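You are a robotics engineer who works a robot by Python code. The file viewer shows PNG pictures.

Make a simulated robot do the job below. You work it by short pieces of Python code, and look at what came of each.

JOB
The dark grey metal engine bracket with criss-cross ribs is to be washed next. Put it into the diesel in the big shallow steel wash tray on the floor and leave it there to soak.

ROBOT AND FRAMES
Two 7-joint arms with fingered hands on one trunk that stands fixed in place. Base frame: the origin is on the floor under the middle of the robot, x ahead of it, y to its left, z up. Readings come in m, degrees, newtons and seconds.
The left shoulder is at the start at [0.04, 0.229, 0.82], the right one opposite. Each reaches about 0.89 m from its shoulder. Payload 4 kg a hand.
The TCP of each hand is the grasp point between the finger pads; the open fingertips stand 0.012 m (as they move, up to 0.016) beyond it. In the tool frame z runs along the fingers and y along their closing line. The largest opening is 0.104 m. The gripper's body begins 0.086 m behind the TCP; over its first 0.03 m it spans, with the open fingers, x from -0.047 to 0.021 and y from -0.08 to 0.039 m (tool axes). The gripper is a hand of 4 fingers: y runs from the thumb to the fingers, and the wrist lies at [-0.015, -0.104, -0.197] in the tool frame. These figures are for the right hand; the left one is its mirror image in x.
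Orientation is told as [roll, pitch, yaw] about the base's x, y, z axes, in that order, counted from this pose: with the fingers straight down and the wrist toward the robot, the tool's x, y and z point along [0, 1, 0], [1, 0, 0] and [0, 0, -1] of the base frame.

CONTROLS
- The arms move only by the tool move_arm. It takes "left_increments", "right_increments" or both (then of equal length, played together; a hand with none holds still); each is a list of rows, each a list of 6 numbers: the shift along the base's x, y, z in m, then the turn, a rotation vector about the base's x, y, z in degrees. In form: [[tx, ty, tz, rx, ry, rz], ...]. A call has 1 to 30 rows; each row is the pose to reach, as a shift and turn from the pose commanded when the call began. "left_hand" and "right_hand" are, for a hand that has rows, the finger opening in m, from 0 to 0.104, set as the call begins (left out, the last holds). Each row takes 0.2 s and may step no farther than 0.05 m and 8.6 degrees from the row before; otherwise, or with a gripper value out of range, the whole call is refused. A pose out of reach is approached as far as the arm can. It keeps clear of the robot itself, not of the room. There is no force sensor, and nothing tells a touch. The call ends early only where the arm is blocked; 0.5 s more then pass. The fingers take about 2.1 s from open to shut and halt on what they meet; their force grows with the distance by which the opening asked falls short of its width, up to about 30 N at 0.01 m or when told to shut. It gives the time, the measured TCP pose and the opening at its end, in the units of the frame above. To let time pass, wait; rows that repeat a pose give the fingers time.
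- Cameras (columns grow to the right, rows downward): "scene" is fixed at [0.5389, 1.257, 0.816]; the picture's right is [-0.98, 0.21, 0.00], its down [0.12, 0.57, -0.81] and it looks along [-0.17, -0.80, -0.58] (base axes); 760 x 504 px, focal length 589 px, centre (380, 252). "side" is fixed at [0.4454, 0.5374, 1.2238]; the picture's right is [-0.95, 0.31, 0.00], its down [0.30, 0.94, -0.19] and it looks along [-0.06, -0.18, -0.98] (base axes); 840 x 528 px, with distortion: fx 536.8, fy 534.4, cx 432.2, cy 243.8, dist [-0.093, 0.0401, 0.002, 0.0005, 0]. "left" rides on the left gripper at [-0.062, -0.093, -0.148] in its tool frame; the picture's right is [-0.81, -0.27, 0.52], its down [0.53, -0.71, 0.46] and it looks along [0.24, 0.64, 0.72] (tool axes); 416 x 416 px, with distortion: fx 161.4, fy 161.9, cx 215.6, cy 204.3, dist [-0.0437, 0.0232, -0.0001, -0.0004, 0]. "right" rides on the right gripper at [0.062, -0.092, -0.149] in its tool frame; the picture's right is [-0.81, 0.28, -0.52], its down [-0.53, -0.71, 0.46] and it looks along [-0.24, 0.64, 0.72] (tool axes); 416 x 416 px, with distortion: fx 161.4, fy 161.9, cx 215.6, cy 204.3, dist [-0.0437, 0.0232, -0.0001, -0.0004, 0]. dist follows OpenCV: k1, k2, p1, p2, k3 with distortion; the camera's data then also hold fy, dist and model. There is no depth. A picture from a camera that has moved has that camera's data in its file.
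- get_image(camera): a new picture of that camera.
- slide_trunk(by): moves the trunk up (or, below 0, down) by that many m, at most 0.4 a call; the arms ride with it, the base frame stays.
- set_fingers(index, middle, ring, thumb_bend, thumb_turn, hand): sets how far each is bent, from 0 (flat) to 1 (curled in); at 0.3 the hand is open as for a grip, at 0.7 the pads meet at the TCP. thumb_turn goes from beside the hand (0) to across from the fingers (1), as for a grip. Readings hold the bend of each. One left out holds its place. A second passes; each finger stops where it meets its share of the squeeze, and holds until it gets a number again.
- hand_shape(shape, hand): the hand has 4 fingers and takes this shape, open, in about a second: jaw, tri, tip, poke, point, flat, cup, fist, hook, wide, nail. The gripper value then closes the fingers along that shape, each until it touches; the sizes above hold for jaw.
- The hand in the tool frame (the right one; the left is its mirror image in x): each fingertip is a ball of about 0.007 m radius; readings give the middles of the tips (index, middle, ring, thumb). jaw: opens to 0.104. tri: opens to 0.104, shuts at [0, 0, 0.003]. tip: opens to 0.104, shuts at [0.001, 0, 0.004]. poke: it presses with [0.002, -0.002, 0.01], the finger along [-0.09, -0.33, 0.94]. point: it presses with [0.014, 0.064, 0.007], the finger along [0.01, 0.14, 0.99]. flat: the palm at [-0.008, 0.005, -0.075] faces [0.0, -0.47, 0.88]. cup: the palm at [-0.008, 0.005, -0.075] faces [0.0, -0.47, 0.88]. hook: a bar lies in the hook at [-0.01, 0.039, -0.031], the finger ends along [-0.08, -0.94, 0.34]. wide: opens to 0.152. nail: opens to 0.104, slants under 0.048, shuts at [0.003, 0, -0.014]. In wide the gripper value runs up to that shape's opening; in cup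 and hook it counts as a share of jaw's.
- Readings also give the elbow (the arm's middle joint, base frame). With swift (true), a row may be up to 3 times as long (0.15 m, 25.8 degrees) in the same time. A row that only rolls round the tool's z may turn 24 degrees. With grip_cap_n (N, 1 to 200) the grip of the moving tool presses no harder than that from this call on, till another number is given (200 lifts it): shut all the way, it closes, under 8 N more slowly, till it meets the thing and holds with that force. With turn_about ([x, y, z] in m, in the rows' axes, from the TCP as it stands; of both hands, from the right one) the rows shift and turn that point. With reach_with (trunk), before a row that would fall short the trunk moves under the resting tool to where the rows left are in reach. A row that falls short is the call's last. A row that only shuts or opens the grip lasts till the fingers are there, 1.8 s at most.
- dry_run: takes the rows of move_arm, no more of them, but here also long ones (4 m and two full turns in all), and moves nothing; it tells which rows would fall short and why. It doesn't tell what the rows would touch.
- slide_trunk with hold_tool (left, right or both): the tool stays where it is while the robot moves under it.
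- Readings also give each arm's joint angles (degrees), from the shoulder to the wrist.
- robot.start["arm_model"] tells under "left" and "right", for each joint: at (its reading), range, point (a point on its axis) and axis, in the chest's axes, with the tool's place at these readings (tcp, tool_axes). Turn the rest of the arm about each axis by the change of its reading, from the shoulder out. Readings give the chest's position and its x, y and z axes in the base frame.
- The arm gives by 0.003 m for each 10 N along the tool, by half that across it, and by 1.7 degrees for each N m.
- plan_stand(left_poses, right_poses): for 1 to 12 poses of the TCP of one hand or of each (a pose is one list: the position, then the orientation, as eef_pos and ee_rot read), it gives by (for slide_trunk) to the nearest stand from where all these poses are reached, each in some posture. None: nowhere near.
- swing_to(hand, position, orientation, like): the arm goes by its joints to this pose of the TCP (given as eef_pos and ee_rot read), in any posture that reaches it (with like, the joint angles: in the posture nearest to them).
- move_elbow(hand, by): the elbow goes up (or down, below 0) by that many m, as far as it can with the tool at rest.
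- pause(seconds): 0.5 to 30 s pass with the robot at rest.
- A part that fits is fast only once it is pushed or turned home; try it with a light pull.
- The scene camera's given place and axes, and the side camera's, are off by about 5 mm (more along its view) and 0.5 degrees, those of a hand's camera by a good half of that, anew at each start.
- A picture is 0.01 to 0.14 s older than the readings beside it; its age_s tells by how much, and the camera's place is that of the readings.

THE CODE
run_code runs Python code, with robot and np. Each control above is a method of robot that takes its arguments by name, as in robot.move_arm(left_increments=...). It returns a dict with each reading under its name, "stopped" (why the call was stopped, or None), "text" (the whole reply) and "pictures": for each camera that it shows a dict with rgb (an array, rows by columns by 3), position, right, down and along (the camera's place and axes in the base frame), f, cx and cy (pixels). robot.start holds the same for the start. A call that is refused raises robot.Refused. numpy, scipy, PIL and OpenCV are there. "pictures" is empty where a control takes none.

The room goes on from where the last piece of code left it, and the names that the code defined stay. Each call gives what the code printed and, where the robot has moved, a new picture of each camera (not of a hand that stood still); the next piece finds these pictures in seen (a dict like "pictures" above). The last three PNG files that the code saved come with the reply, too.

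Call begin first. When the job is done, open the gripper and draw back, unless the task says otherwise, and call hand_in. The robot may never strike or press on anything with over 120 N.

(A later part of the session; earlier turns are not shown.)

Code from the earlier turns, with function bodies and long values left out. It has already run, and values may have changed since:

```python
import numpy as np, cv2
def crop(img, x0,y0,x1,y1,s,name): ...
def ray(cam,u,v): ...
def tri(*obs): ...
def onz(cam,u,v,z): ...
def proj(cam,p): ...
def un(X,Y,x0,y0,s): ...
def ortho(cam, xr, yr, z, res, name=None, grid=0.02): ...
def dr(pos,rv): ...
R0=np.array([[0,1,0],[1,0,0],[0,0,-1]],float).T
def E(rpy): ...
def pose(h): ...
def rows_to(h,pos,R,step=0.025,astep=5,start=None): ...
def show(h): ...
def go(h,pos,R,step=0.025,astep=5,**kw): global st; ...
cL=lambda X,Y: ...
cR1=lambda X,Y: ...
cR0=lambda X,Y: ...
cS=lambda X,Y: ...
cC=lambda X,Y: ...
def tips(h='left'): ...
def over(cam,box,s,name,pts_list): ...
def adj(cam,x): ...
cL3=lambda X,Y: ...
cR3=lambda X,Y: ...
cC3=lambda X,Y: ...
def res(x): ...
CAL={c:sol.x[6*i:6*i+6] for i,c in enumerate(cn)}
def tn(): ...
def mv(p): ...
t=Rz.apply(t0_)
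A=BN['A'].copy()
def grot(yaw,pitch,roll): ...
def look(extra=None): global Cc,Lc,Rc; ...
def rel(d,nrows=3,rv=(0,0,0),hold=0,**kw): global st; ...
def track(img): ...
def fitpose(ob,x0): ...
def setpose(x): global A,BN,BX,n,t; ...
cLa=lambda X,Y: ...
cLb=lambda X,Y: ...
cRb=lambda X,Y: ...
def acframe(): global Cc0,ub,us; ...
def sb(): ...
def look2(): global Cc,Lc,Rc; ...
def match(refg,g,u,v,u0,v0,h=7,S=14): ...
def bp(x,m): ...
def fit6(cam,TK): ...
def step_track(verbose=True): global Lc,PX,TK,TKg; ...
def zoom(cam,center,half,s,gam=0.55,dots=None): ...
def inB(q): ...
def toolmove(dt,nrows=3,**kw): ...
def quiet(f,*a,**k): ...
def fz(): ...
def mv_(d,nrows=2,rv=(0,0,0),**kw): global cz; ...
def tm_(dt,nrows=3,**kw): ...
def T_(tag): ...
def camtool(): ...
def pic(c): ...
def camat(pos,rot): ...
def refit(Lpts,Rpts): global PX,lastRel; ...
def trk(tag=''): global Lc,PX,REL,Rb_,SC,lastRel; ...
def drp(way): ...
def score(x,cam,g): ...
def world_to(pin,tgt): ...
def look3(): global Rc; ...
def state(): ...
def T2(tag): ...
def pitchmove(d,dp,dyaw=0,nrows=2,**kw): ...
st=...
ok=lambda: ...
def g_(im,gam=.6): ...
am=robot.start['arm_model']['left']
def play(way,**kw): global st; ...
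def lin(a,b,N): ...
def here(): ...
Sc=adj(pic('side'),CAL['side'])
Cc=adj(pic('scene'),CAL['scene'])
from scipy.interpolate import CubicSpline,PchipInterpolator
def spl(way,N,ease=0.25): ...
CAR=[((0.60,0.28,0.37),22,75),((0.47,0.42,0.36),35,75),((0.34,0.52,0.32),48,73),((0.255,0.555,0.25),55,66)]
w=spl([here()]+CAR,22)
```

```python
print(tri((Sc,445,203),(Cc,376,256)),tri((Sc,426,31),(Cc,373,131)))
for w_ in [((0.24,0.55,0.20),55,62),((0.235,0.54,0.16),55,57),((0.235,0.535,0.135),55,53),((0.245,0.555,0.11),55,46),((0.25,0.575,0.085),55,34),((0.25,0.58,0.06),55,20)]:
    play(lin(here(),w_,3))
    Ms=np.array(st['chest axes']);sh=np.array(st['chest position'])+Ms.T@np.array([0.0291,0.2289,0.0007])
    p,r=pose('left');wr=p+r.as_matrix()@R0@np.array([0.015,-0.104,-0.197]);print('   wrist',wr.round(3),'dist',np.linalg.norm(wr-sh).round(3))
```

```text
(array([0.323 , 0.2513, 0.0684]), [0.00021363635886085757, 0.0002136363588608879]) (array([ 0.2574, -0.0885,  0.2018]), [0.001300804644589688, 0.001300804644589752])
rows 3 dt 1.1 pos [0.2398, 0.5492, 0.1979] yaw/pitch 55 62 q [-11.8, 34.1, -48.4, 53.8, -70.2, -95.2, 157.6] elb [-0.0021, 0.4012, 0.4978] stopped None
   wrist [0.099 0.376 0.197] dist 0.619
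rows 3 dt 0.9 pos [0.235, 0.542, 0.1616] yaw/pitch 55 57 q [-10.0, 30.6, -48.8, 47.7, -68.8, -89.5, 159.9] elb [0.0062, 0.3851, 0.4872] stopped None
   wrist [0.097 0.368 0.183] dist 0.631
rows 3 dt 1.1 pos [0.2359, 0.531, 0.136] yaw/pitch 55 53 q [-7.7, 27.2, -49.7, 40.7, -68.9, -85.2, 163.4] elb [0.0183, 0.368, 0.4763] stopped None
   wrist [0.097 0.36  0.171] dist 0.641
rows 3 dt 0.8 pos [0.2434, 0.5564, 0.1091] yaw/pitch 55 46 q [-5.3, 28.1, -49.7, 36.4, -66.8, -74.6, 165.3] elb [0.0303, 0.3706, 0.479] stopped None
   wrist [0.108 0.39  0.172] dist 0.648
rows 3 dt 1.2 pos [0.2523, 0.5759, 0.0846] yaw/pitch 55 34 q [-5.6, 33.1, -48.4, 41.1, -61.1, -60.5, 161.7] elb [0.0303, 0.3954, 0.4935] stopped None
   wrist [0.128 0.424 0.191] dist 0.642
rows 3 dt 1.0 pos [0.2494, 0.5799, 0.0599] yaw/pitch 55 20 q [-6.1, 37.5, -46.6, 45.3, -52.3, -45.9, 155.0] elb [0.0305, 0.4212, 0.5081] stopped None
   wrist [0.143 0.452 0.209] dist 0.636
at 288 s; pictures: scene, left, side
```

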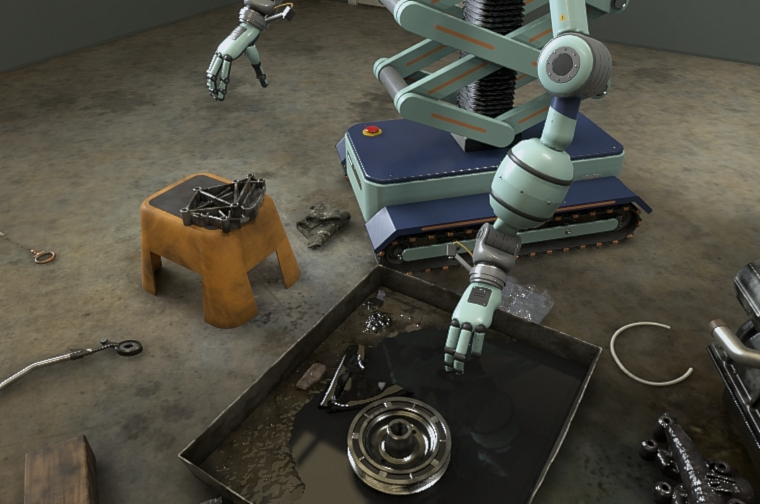

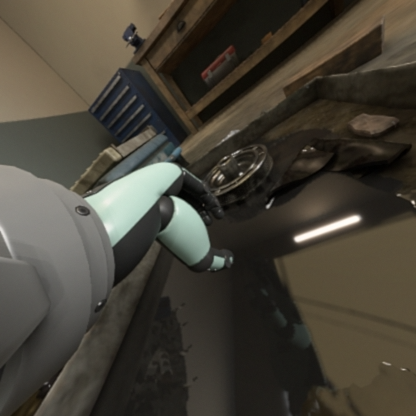

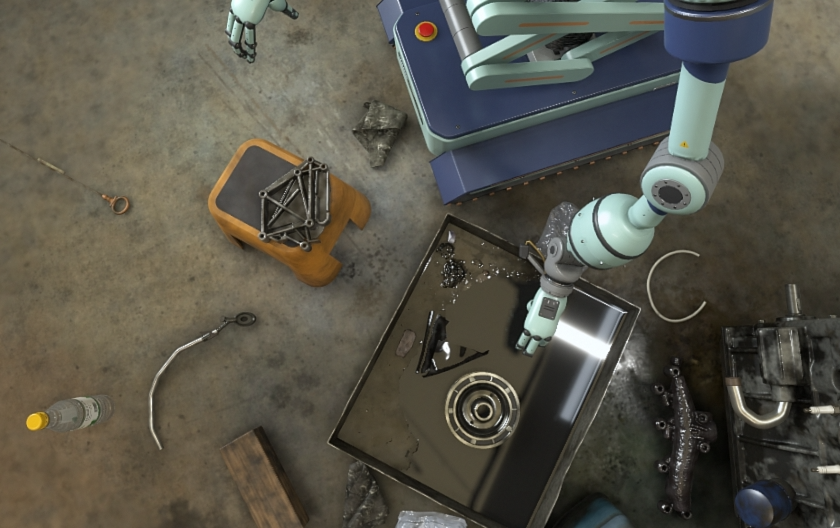

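```python
print(st['text'].split('left joints allow')[1][:60])
drp([((0.248,0.578,0.045),55,14),((0.245,0.572,0.03),55,8),((0.243,0.57,0.022),55,5)])
drp([((0.25,0.585,0.045),55,14),((0.25,0.585,0.03),55,8),((0.25,0.585,0.022),55,5)])
play(spl([here(),((0.245,0.555,0.12),55,40),((0.245,0.55,0.20),55,52),((0.27,0.54,0.28),52,58)],14))
play(spl([here(),((0.47,0.42,0.36),35,55),((0.60,0.28,0.36),15,40),((0.66,0.195,0.32),-5,20)],22))
```

```text
a turn about the tool's z of: [60.0, -130.0]
trunk travel l
every row is in reach
every row is in reach
max step 0.023 5.0
rows 14 dt 3.3 pos [0.2688, 0.5388, 0.2799] yaw/pitch 52 58 q [-20.4, 49.2, -44.3, 86.1, -65.9, -96.1, 142.0] elb [-0.0261, 0.4779, 0.5647] stopped None
max step 0.034 6.2
rows 22 dt 5.4 pos [0.6604, 0.1956, 0.3209] yaw/pitch -5 20 q [40.0, 34.1, -65.0, 77.9, -2.5, -36.0, 69.0] elb [0.2424, 0.3991, 0.5748] stopped None
at 297 s; pictures: scene, left, side
```

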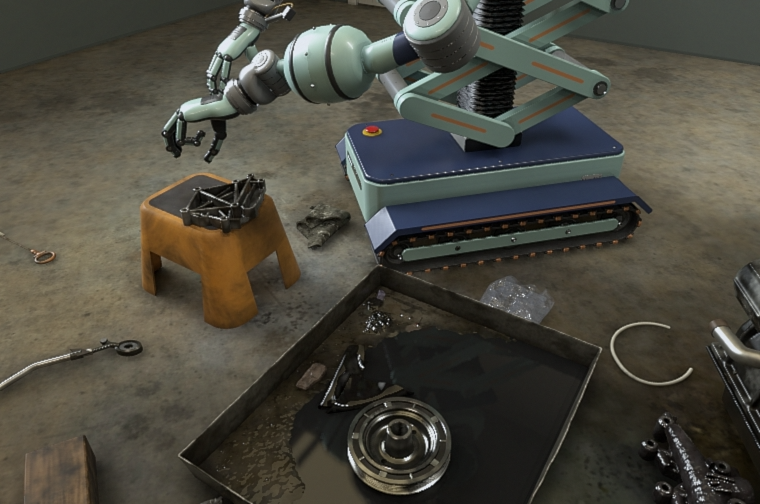

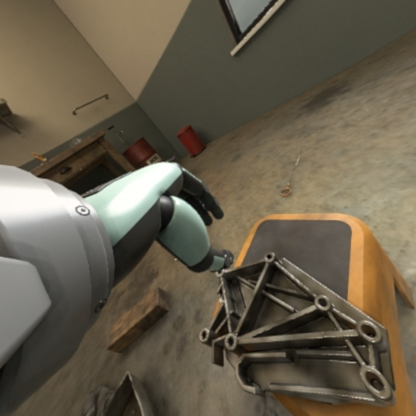

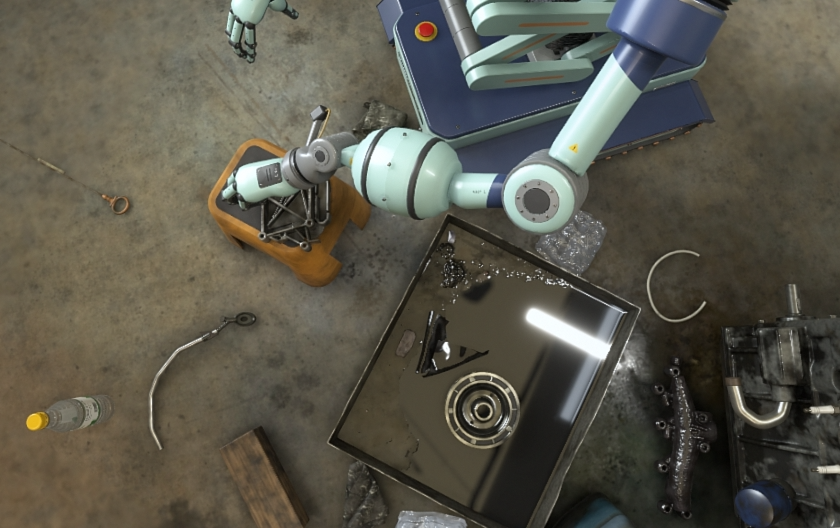

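```python
PX=np.r_[BX[0],BX[1],0,0,0,BX[2]];lastRel=None
pw=A+0.028*t;yw=np.degrees(BX[2])-90
play(lin(here(),((pw[0]-0.005,pw[1],0.255),yw,8),6),left_hand=0.014)
pin=T2('above');look3()
```

```text
rows 6 dt 1.8 pos [0.6702, 0.1935, 0.2547] yaw/pitch -15 8 q [53.8, 27.4, -87.2, 55.0, 32.7, -20.2, 47.4] elb [0.3, 0.364, 0.609] stopped None
   above t 298.9 sc 0.9 pinch [ 1.4 -0.3 39.7] roll/tilt/yaw [-0.3  7.7 -0.4] zb [199 200 200 198 198]
      tcp [0.6702, 0.1935, 0.2547] yaw -15 pitch 8 tilt 0 low edge [[0.532, 0.146, 0.198], [0.558, 0.247, 0.199]] zmin 0.198 [[-9, 14, 4], [9, 14, 4], [0, -14, 2]]
at 299 s; pictures: scene, left, side, a.png
```

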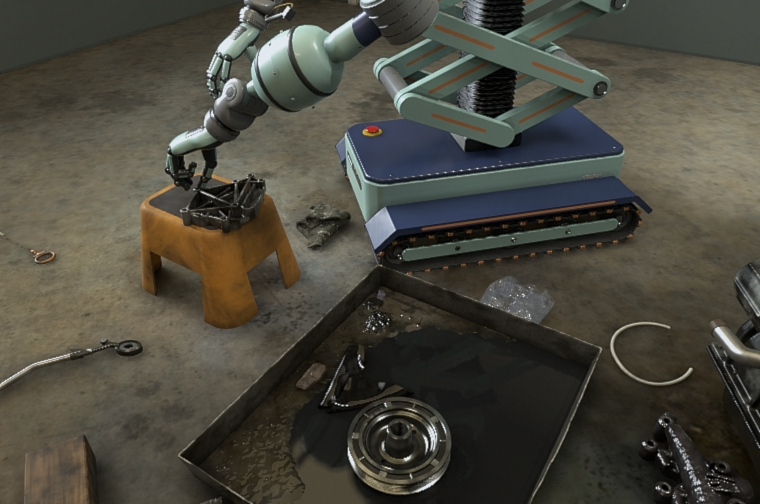

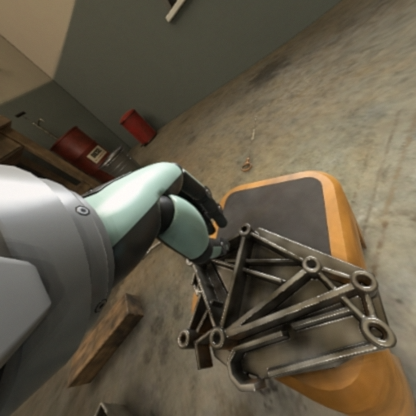

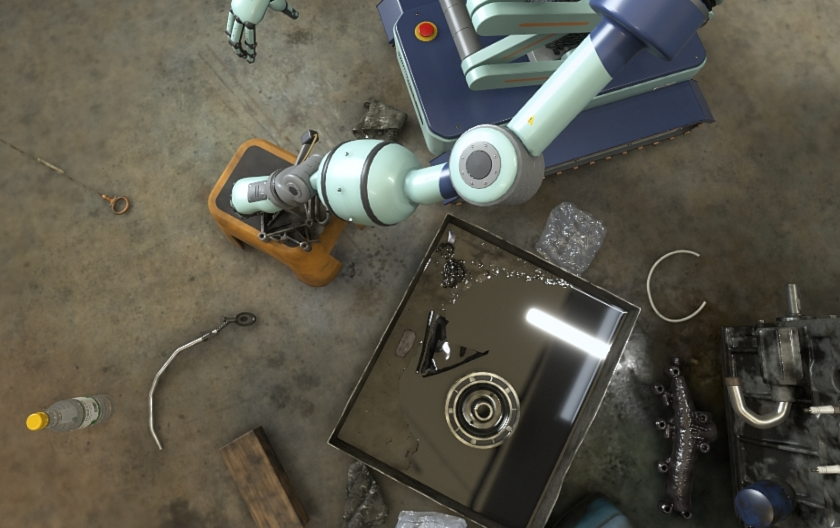

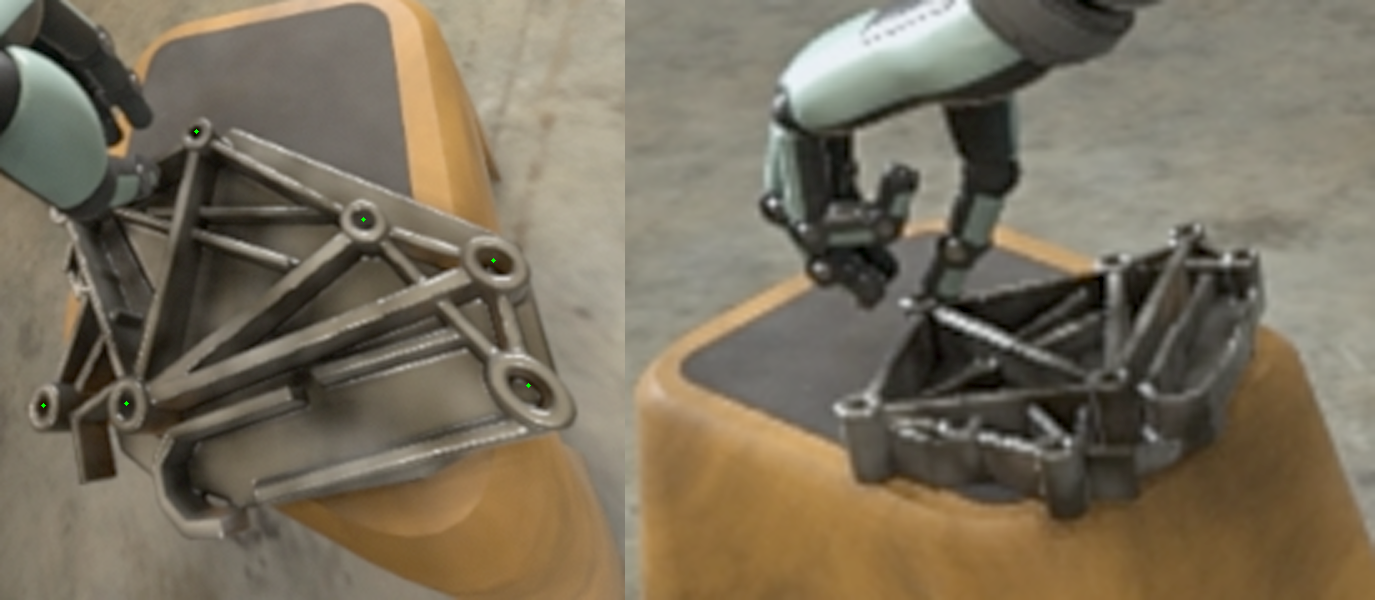

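```python
mv_(world_to(pin,(0,-0.0005,0.018)),3);pin=T2('18')
mv_(world_to(pin,(0,-0.0005,0.004)),3);pin=T2('4')
mv_([0,0,0],1,left_hand=0.0,grip_cap_n=200);pin=T2('shut')
h=here()
play(lin(h,((0.679,0.194,h[0][2]),-3,8),5));pin=T2('turn1')
play(lin(here(),((0.680,0.195,h[0][2]),12,8),6));pin=T2('turn2')
look3()
```

```text
18 t 300.1 sc 1.0 pinch [-0.2 -0.9 18.2] roll/tilt/yaw [-0.1  8.2 -1. ] zb [199 199 200 199 200]
      tcp [0.6736, 0.1932, 0.2331] yaw -16 pitch 8 tilt -0 low edge [[0.531, 0.145, 0.2], [0.558, 0.246, 0.2]] zmin 0.199 [[-9, 14, 4], [8, 14, 4], [0, -14, 3]]
   4 t 301.2 sc 1.0 pinch [-1.3 -2.4  4.4] roll/tilt/yaw [-0.3  7.9 -1.2] zb [199 199 200 200 200]
      tcp [0.6777, 0.1929, 0.22] yaw -16 pitch 7 tilt -1 low edge [[0.532, 0.144, 0.2], [0.558, 0.245, 0.201]] zmin 0.200 [[-9, 14, 4], [8, 14, 4], [0, -13, 3]]
   shut t 303.0 sc 1.0 pinch [-0.5 -1.1  3.4] roll/tilt/yaw [ 0.1  7.8 -1.3] zb [200 200 200 201 201]
      tcp [0.6766, 0.193, 0.2192] yaw -16 pitch 7 tilt -1 low edge [[0.532, 0.144, 0.201], [0.558, 0.246, 0.201]] zmin 0.201 [[-4, 7, 3], [9, 6, 5], [1, -7, 3]]
rows 5 dt 1.6 pos [0.6786, 0.1934, 0.2189] yaw/pitch -3 8 q [46.8, 19.1, -74.7, 44.0, 15.0, -24.4, 60.0] elb [0.2882, 0.3122, 0.5714] stopped None
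   turn1 t 304.6 sc 1.0 pinch [ 1.3 -0.8  3.8] roll/tilt/yaw [-0.4  8.3  7.8] zb [199 199 200 198 198]
      tcp [0.6786, 0.1934, 0.2189] yaw -3 pitch 8 tilt 0 low edge [[0.538, 0.137, 0.198], [0.558, 0.24, 0.199]] zmin 0.198 [[-8, 5, 3], [9, 6, 5], [3, -5, 2]]
rows 6 dt 1.6 pos [0.6803, 0.1937, 0.2211] yaw/pitch 12 9 q [44.7, 15.0, -68.1, 43.4, 2.3, -37.0, 75.2] elb [0.2874, 0.2926, 0.5628] stopped None
   turn2 t 306.2 sc 1.0 pinch [1.9 0.8 6.1] roll/tilt/yaw [-0.3  8.7 11. ] zb [199 199 200 199 199]
      tcp [0.6803, 0.1937, 0.2211] yaw 12 pitch 9 tilt -0 low edge [[0.556, 0.11, 0.199], [0.554, 0.215, 0.199]] zmin 0.199 [[-8, 4, 2], [10, 8, 5], [3, -1, 1]]
at 306 s; pictures: scene, left, side, a.png
```

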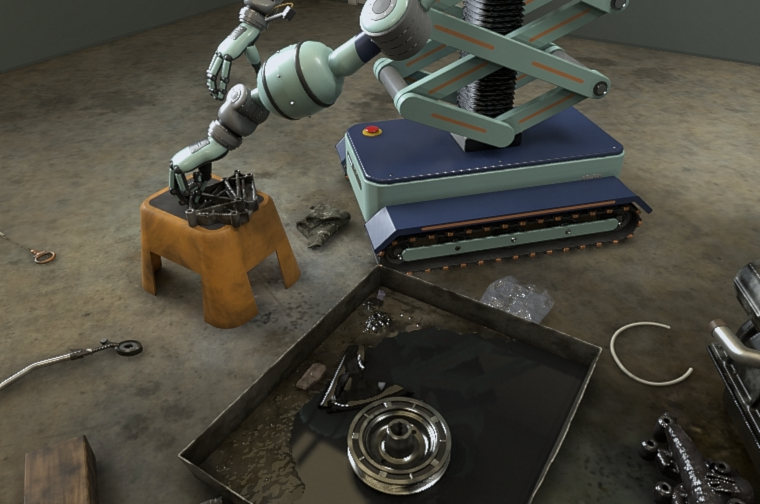

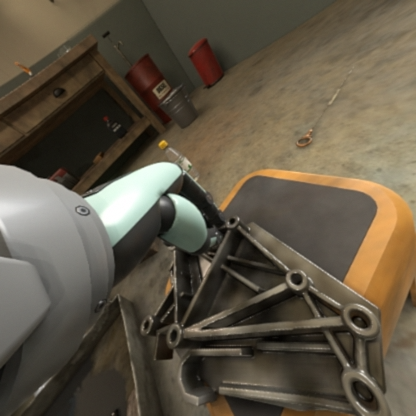

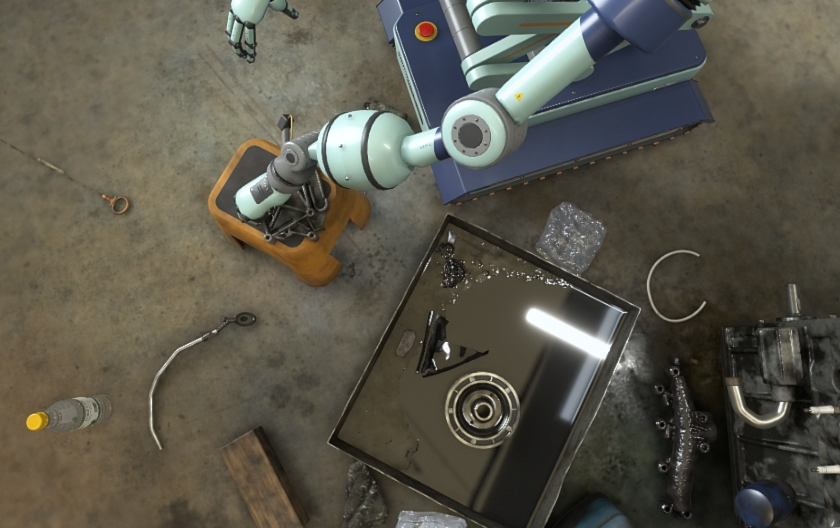

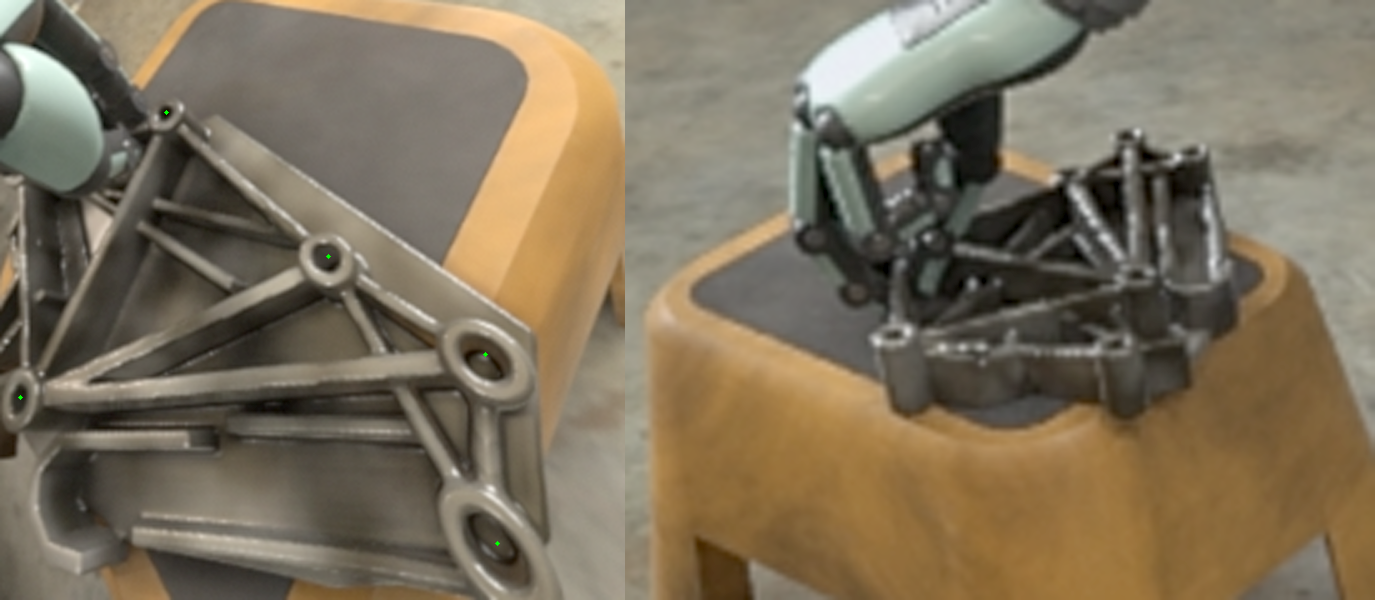

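```python
mv_([0,0,0],1,left_hand=0.014);pin=T2('open')
pitchmove(world_to(pin,(0,-0.0005,0.008)),8-state()[1],dyaw=-REL[2],nrows=4);pin=T2('al')
pitchmove(world_to(pin,(0,-0.0005,0.004)),8-state()[1],dyaw=-REL[2],nrows=2);pin=T2('al2')
mv_(world_to(pin,(0,-0.0005,0.001)),2);pin=T2('seat')
print(st['left_joint angles'])
look3()
```

```text
open t 307.7 sc 0.9 pinch [-1.4 -2.3  7.1] roll/tilt/yaw [-0.9  7.4 12.4] zb [200 201 201 198 198]
      tcp [0.6817, 0.1943, 0.2238] yaw 12 pitch 8 tilt 1 low edge [[0.554, 0.11, 0.198], [0.554, 0.215, 0.199]] zmin 0.198 [[-8, 14, 4], [9, 15, 5], [0, -16, 3]]
   al t 309.1 sc 0.9 pinch [ 1.  -2.9  6.7] roll/tilt/yaw [ 0.3  8.4 -0. ] zb [198 198 198 199 199]
      tcp [0.6796, 0.1927, 0.2213] yaw -0 pitch 8 tilt -0 low edge [[0.55, 0.111, 0.199], [0.551, 0.216, 0.199]] zmin 0.199 [[-8, 14, 4], [9, 15, 5], [0, -15, 3]]
   al2 t 310.0 sc 1.0 pinch [-0.6 -4.5  4.2] roll/tilt/yaw [-0.3  8.  -0.7] zb [198 199 199 198 198]
      tcp [0.6774, 0.1944, 0.2194] yaw -0 pitch 8 tilt 0 low edge [[0.547, 0.11, 0.198], [0.546, 0.215, 0.199]] zmin 0.198 [[-8, 14, 4], [9, 14, 5], [0, -15, 4]]
   seat t 310.8 sc 1.0 pinch [-0.9 -1.7  3. ] roll/tilt/yaw [-0.3  8.  -0.8] zb [198 199 199 198 198]
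      tcp [0.6757, 0.1936, 0.2178] yaw -0 pitch 8 tilt -0 low edge [[0.549, 0.108, 0.198], [0.547, 0.213, 0.199]] zmin 0.198 [[-8, 14, 4], [9, 14, 5], [1, -12, 2]]
[45.3, 18.5, -71.2, 44.8, 12.1, -27.6, 61.2]
at 311 s; pictures: scene, left, side, a.png
```

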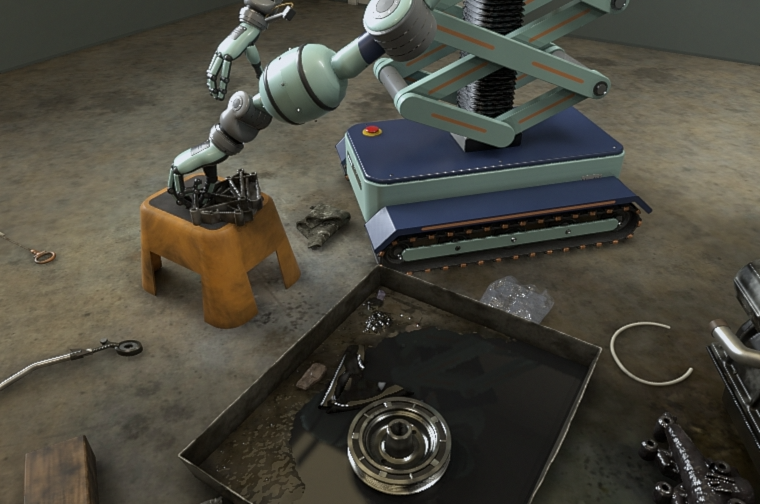

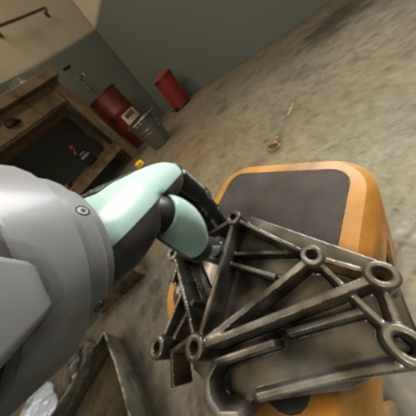

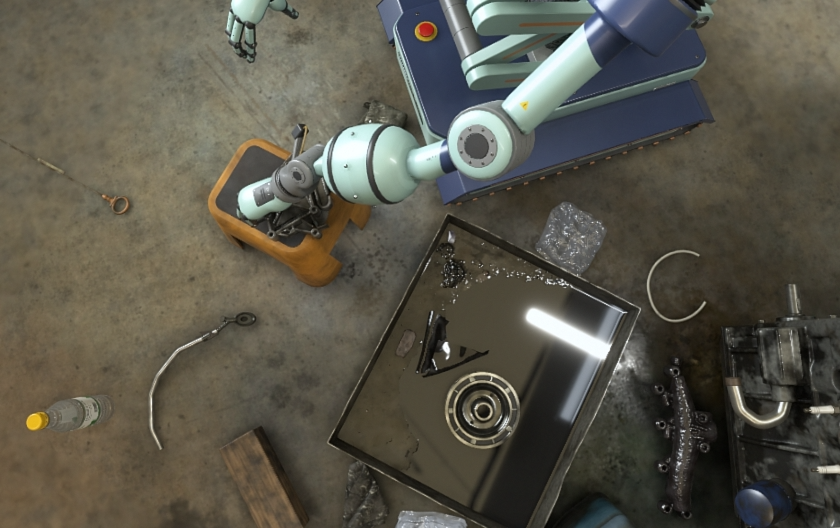

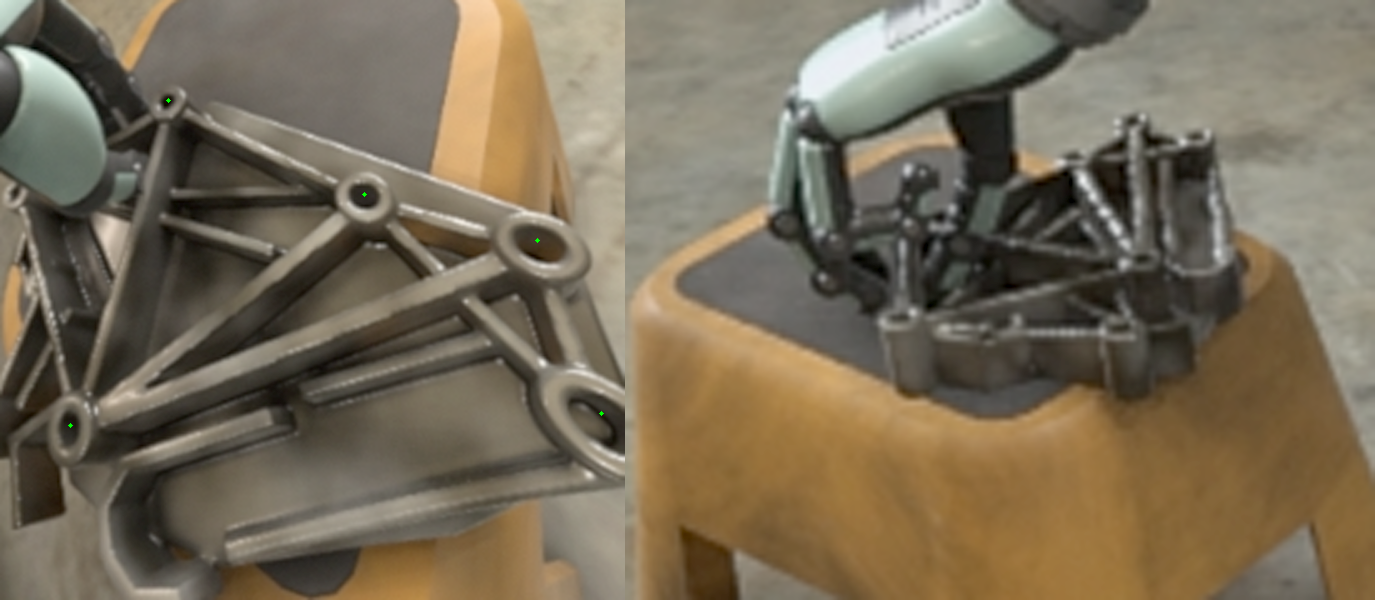

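```python
mv_([0.001,0,0],1,left_hand=0.008);pin=T2('narrow')
mv_(world_to(pin,(-0.0005,-0.001,0.000)),2);pin=T2('seat2')
mv_(world_to(pin,(-0.0005,-0.001,0.000)),2);pin=T2('seat3')
look3()
```

```text
narrow t 311.7 sc 1.0 pinch [-1.5  0.3  1.4] roll/tilt/yaw [-0.   8.1 -0.2] zb [198 198 198 198 198]
      tcp [0.674, 0.1929, 0.2151] yaw -0 pitch 8 tilt -0 low edge [[0.548, 0.108, 0.198], [0.547, 0.213, 0.198]] zmin 0.198 [[-8, 9, 3], [9, 9, 3], [0, -7, 1]]
   seat2 t 312.6 sc 1.0 pinch [-1.3  0.4 -0.1] roll/tilt/yaw [-0.3  8.   0.4] zb [199 200 200 199 199]
      tcp [0.6768, 0.1918, 0.2153] yaw -0 pitch 8 tilt 0 low edge [[0.55, 0.109, 0.199], [0.55, 0.214, 0.2]] zmin 0.199 [[-8, 8, 3], [8, 9, 2], [-1, -5, 0]]
   seat3 t 313.5 sc 1.0 pinch [-0.4 -1.8  1.3] roll/tilt/yaw [-0.4  8.   0.3] zb [199 200 200 198 199]
      tcp [0.6774, 0.1908, 0.2169] yaw -0 pitch 8 tilt 0 low edge [[0.548, 0.108, 0.199], [0.549, 0.213, 0.199]] zmin 0.198 [[-8, 8, 3], [9, 11, 4], [1, -7, 1]]
at 313 s; pictures: scene, left, side, a.png
```

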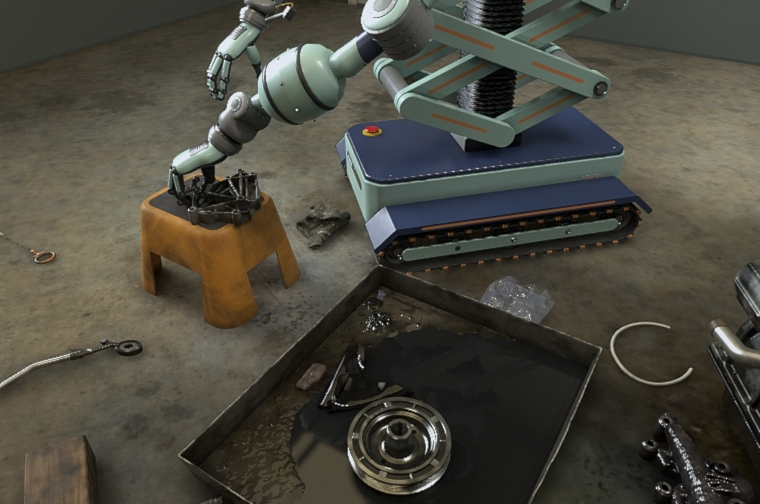

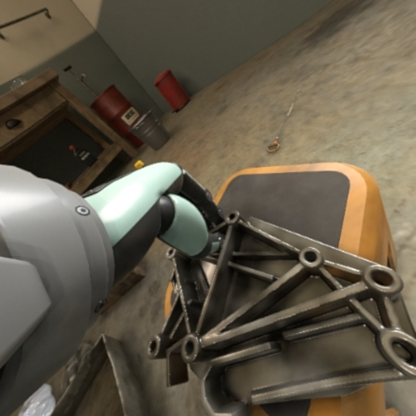

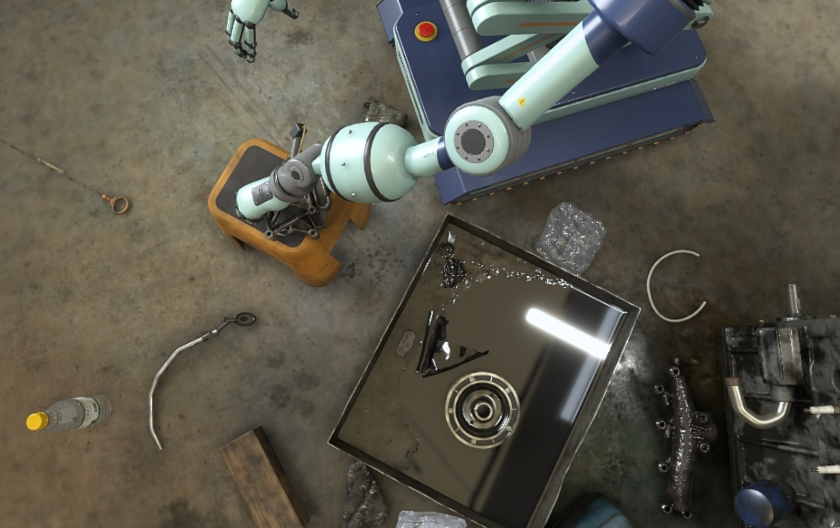

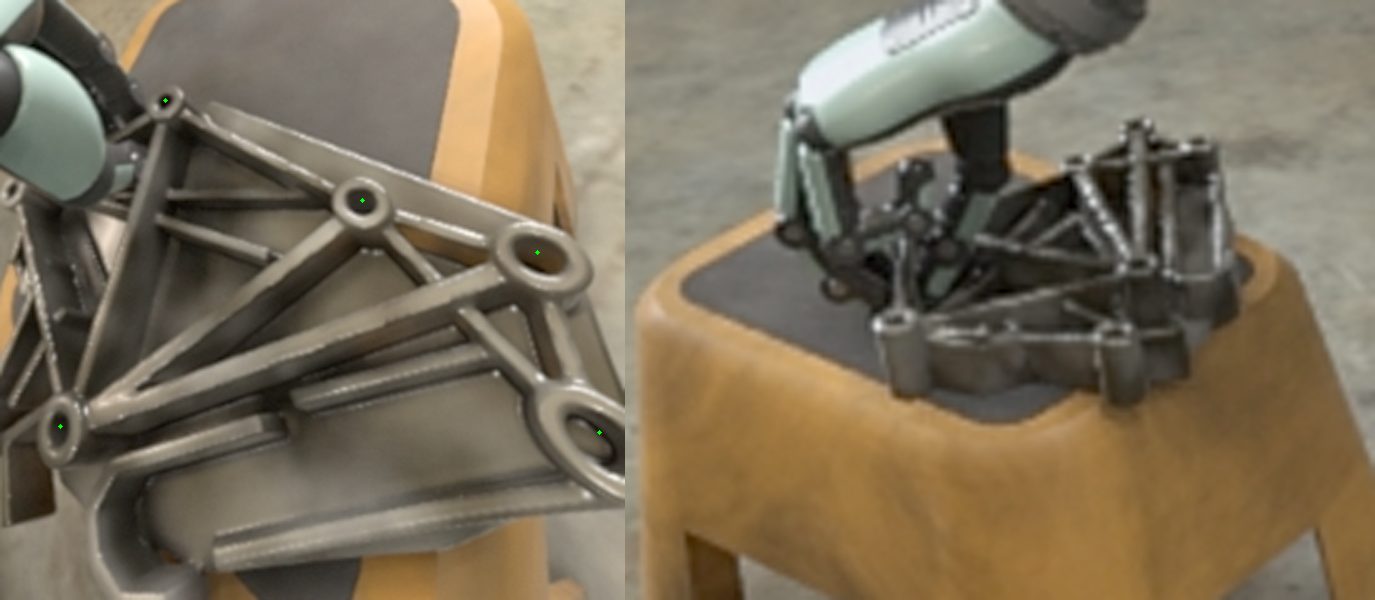

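```python
mv_([0,0,-0.0007],1,left_hand=0.0,grip_cap_n=200);pin=T2('shut')
y0=st['left_eef_pos'][1];x0=st['left_eef_pos'][0];yaw0=state()[0]
def tp(th,off=None):
    r=np.radians(th);hh=0.016+0.004*min(1,th/6)
    xe=x0-0.127+0.045*min(th,70)/70
    if off is None: off=8-3*min(1,th/40)
    return ((xe+0.127*np.cos(r)-(hh)*np.sin(r),y0,0.2+0.127*np.sin(r)+hh*np.cos(r)),yaw0,th+off)
cur=0
def tipto(th,N):
    global cur,pin
    play([tp(cur+(th-cur)*i/N) for i in range(1,N+1)]);cur=th;pin=T2('th%d'%th)
for th,N in ((4,3),(10,3),(20,4),(30,4)):
    tipto(th,N)
    if pin[2]>0.0068: print('too much slip');break
look3()
```

```text
shut t 314.4 sc 1.0 pinch [-0.5 -1.4  0.6] roll/tilt/yaw [-0.5  8.2  0.2] zb [198 199 199 197 197]
      tcp [0.6782, 0.1929, 0.2148] yaw -0 pitch 8 tilt -0 low edge [[0.55, 0.11, 0.197], [0.55, 0.215, 0.198]] zmin 0.197 [[-10, 6, 3], [10, 6, 3], [0, -5, 0]]
rows 3 dt 1.2 pos [0.6789, 0.1903, 0.2255] yaw/pitch -0 12 q [43.1, 19.2, -67.9, 47.7, 2.8, -27.5, 66.7] elb [0.2748, 0.3174, 0.5583] stopped None
   th4 t 315.6 sc 1.0 pinch [-0.5 -1.2  0.8] roll/tilt/yaw [-0.3  7.9  0.5] zb [208 209 204 202 201]
      tcp [0.6789, 0.1903, 0.2255] yaw -0 pitch 12 tilt 4 low edge [[0.551, 0.108, 0.2], [0.552, 0.213, 0.201]] zmin 0.200 [[-7, 4, 4], [9, 3, 4], [0, -5, 0]]
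rows 3 dt 1.6 pos [0.6786, 0.194, 0.2392] yaw/pitch -0 17 q [39.9, 21.6, -65.0, 53.7, -10.5, -28.3, 75.8] elb [0.2615, 0.3306, 0.5515] stopped None
   th10 t 317.2 sc 0.9 pinch [-0.6 -1.3  0.9] roll/tilt/yaw [-0.3  6.5 -1.1] zb [222 223 208 205 200]
      tcp [0.6786, 0.194, 0.2392] yaw -0 pitch 17 tilt 11 low edge [[0.557, 0.109, 0.198], [0.555, 0.214, 0.199]] zmin 0.198 [[-7, 4, 4], [9, 3, 4], [0, -5, 0]]
rows 4 dt 1.2 pos [0.677, 0.1937, 0.2639] yaw/pitch 0 27 q [33.0, 22.8, -56.5, 60.8, -31.5, -28.9, 86.7] elb [0.2327, 0.3375, 0.5337] stopped None
   th20 t 318.4 sc 0.9 pinch [-0.4 -1.5  1. ] roll/tilt/yaw [-1.3  4.6 -1.2] zb [247 248 218 213 203]
      tcp [0.677, 0.1937, 0.2639] yaw 0 pitch 27 tilt 22 low edge [[0.567, 0.108, 0.199], [0.564, 0.213, 0.2]] zmin 0.199 [[-7, 4, 4], [9, 4, 3], [0, -5, 1]]
rows 4 dt 2.0 pos [0.6703, 0.1935, 0.28] yaw/pitch 0 36 q [27.3, 22.7, -51.2, 64.5, -53.4, -29.4, 100.8] elb [0.2097, 0.3397, 0.5112] stopped None
   th30 t 320.4 sc 0.9 pinch [-0.4 -1.6  1.8] roll/tilt/yaw [-1.8  5.3 -1.3] zb [264 264 224 217 204]
      tcp [0.6703, 0.1935, 0.28] yaw 0 pitch 36 tilt 30 low edge [[0.572, 0.107, 0.199], [0.568, 0.212, 0.2]] zmin 0.199 [[-8, 4, 3], [9, 4, 5], [1, -5, 1]]
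at 320 s; pictures: scene, left, side, a.png
```

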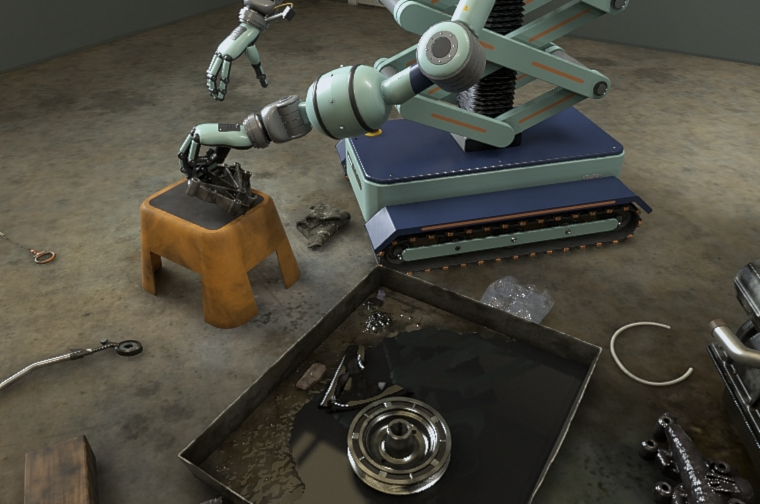

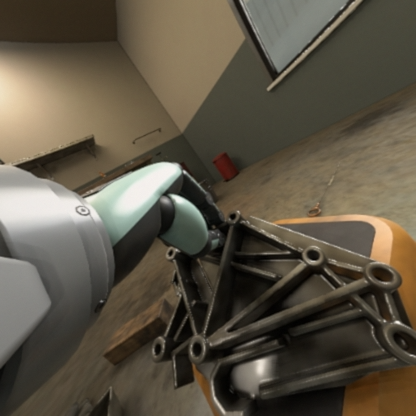

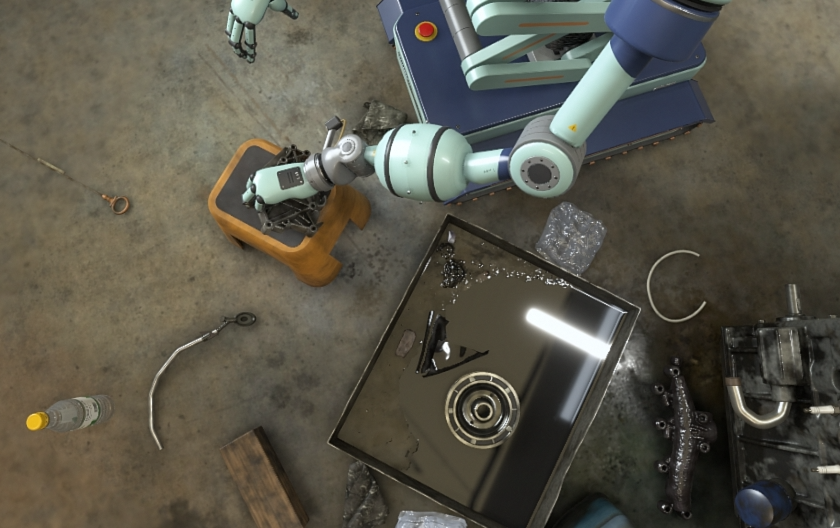

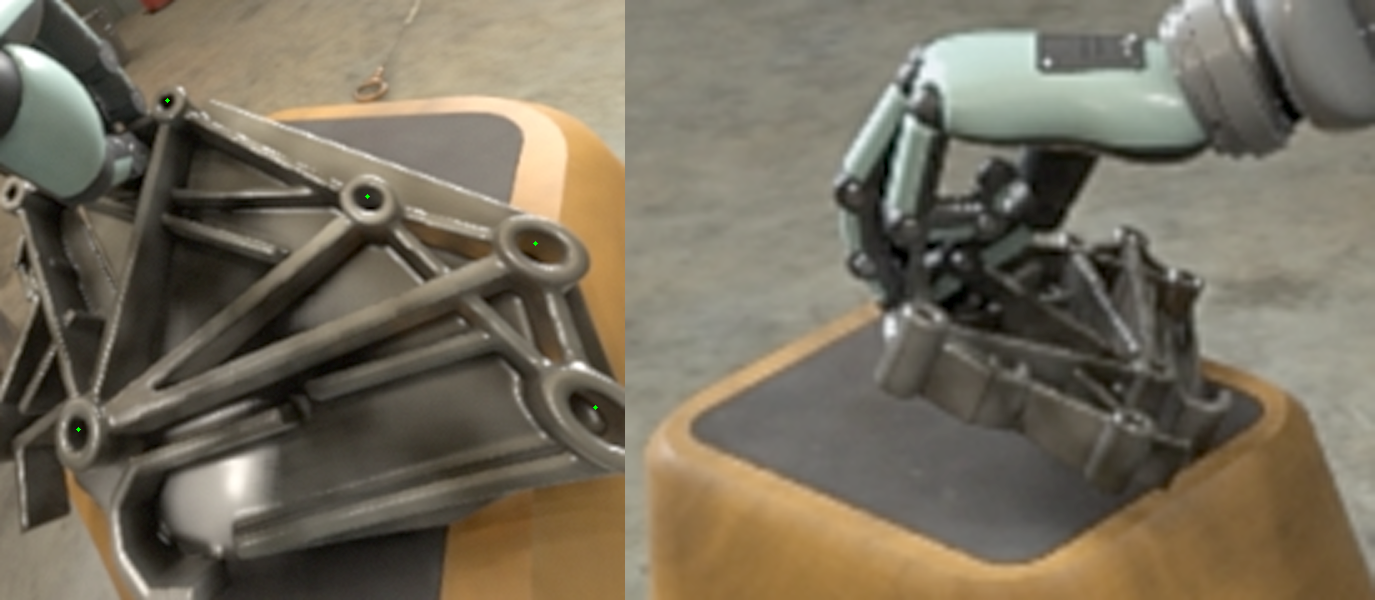

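```python
for th,N in ((40,4),(50,4),(60,4)):
    tipto(th,N)
    if pin[2]>0.0055: print('too much slip');break
look3()
```

```text
rows 4 dt 1.1 pos [0.6611, 0.1938, 0.2976] yaw/pitch -0 45 q [23.7, 23.0, -49.9, 65.9, -75.1, -32.8, 117.9] elb [0.1878, 0.3409, 0.5063] stopped None
   th40 t 321.5 sc 1.0 pinch [ 1.6 -1.6  2.4] roll/tilt/yaw [-2.7  4.4 -1.9] zb [282 284 231 222 206]
      tcp [0.6611, 0.1938, 0.2976] yaw -0 pitch 45 tilt 41 low edge [[0.58, 0.109, 0.199], [0.575, 0.214, 0.2]] zmin 0.199 [[-4, 5, 3], [9, 3, 3], [2, -5, 1]]
rows 4 dt 1.3 pos [0.6489, 0.1923, 0.3101] yaw/pitch -0 55 q [23.0, 23.1, -54.0, 63.4, -91.4, -42.8, 134.1] elb [0.1833, 0.3411, 0.4996] stopped None
   th50 t 322.8 sc 1.2 pinch [ 1.5 -1.9  1.8] roll/tilt/yaw [-1.1  5.2  0.4] zb [297 298 237 226 207]
      tcp [0.6489, 0.1923, 0.3101] yaw -0 pitch 55 tilt 50 low edge [[0.581, 0.112, 0.198], [0.58, 0.217, 0.2]] zmin 0.198 [[-8, 4, 3], [10, 5, 3], [2, -5, 1]]
rows 4 dt 1.1 pos [0.6375, 0.1924, 0.3203] yaw/pitch -0 65 q [23.4, 21.9, -58.1, 57.9, -101.5, -54.2, 145.0] elb [0.1864, 0.3334, 0.5014] stopped None
   th60 t 323.9 sc 1.1 pinch [ 1.7 -1.7  1.7] roll/tilt/yaw [-0.9  4.5  1. ] zb [310 311 241 229 208]
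      tcp [0.6375, 0.1924, 0.3203] yaw -0 pitch 65 tilt 60 low edge [[0.589, 0.113, 0.198], [0.589, 0.218, 0.2]] zmin 0.198 [[-8, 4, 3], [10, 5, 3], [4, -5, 1]]
at 324 s; pictures: scene, left, side, a.png
```

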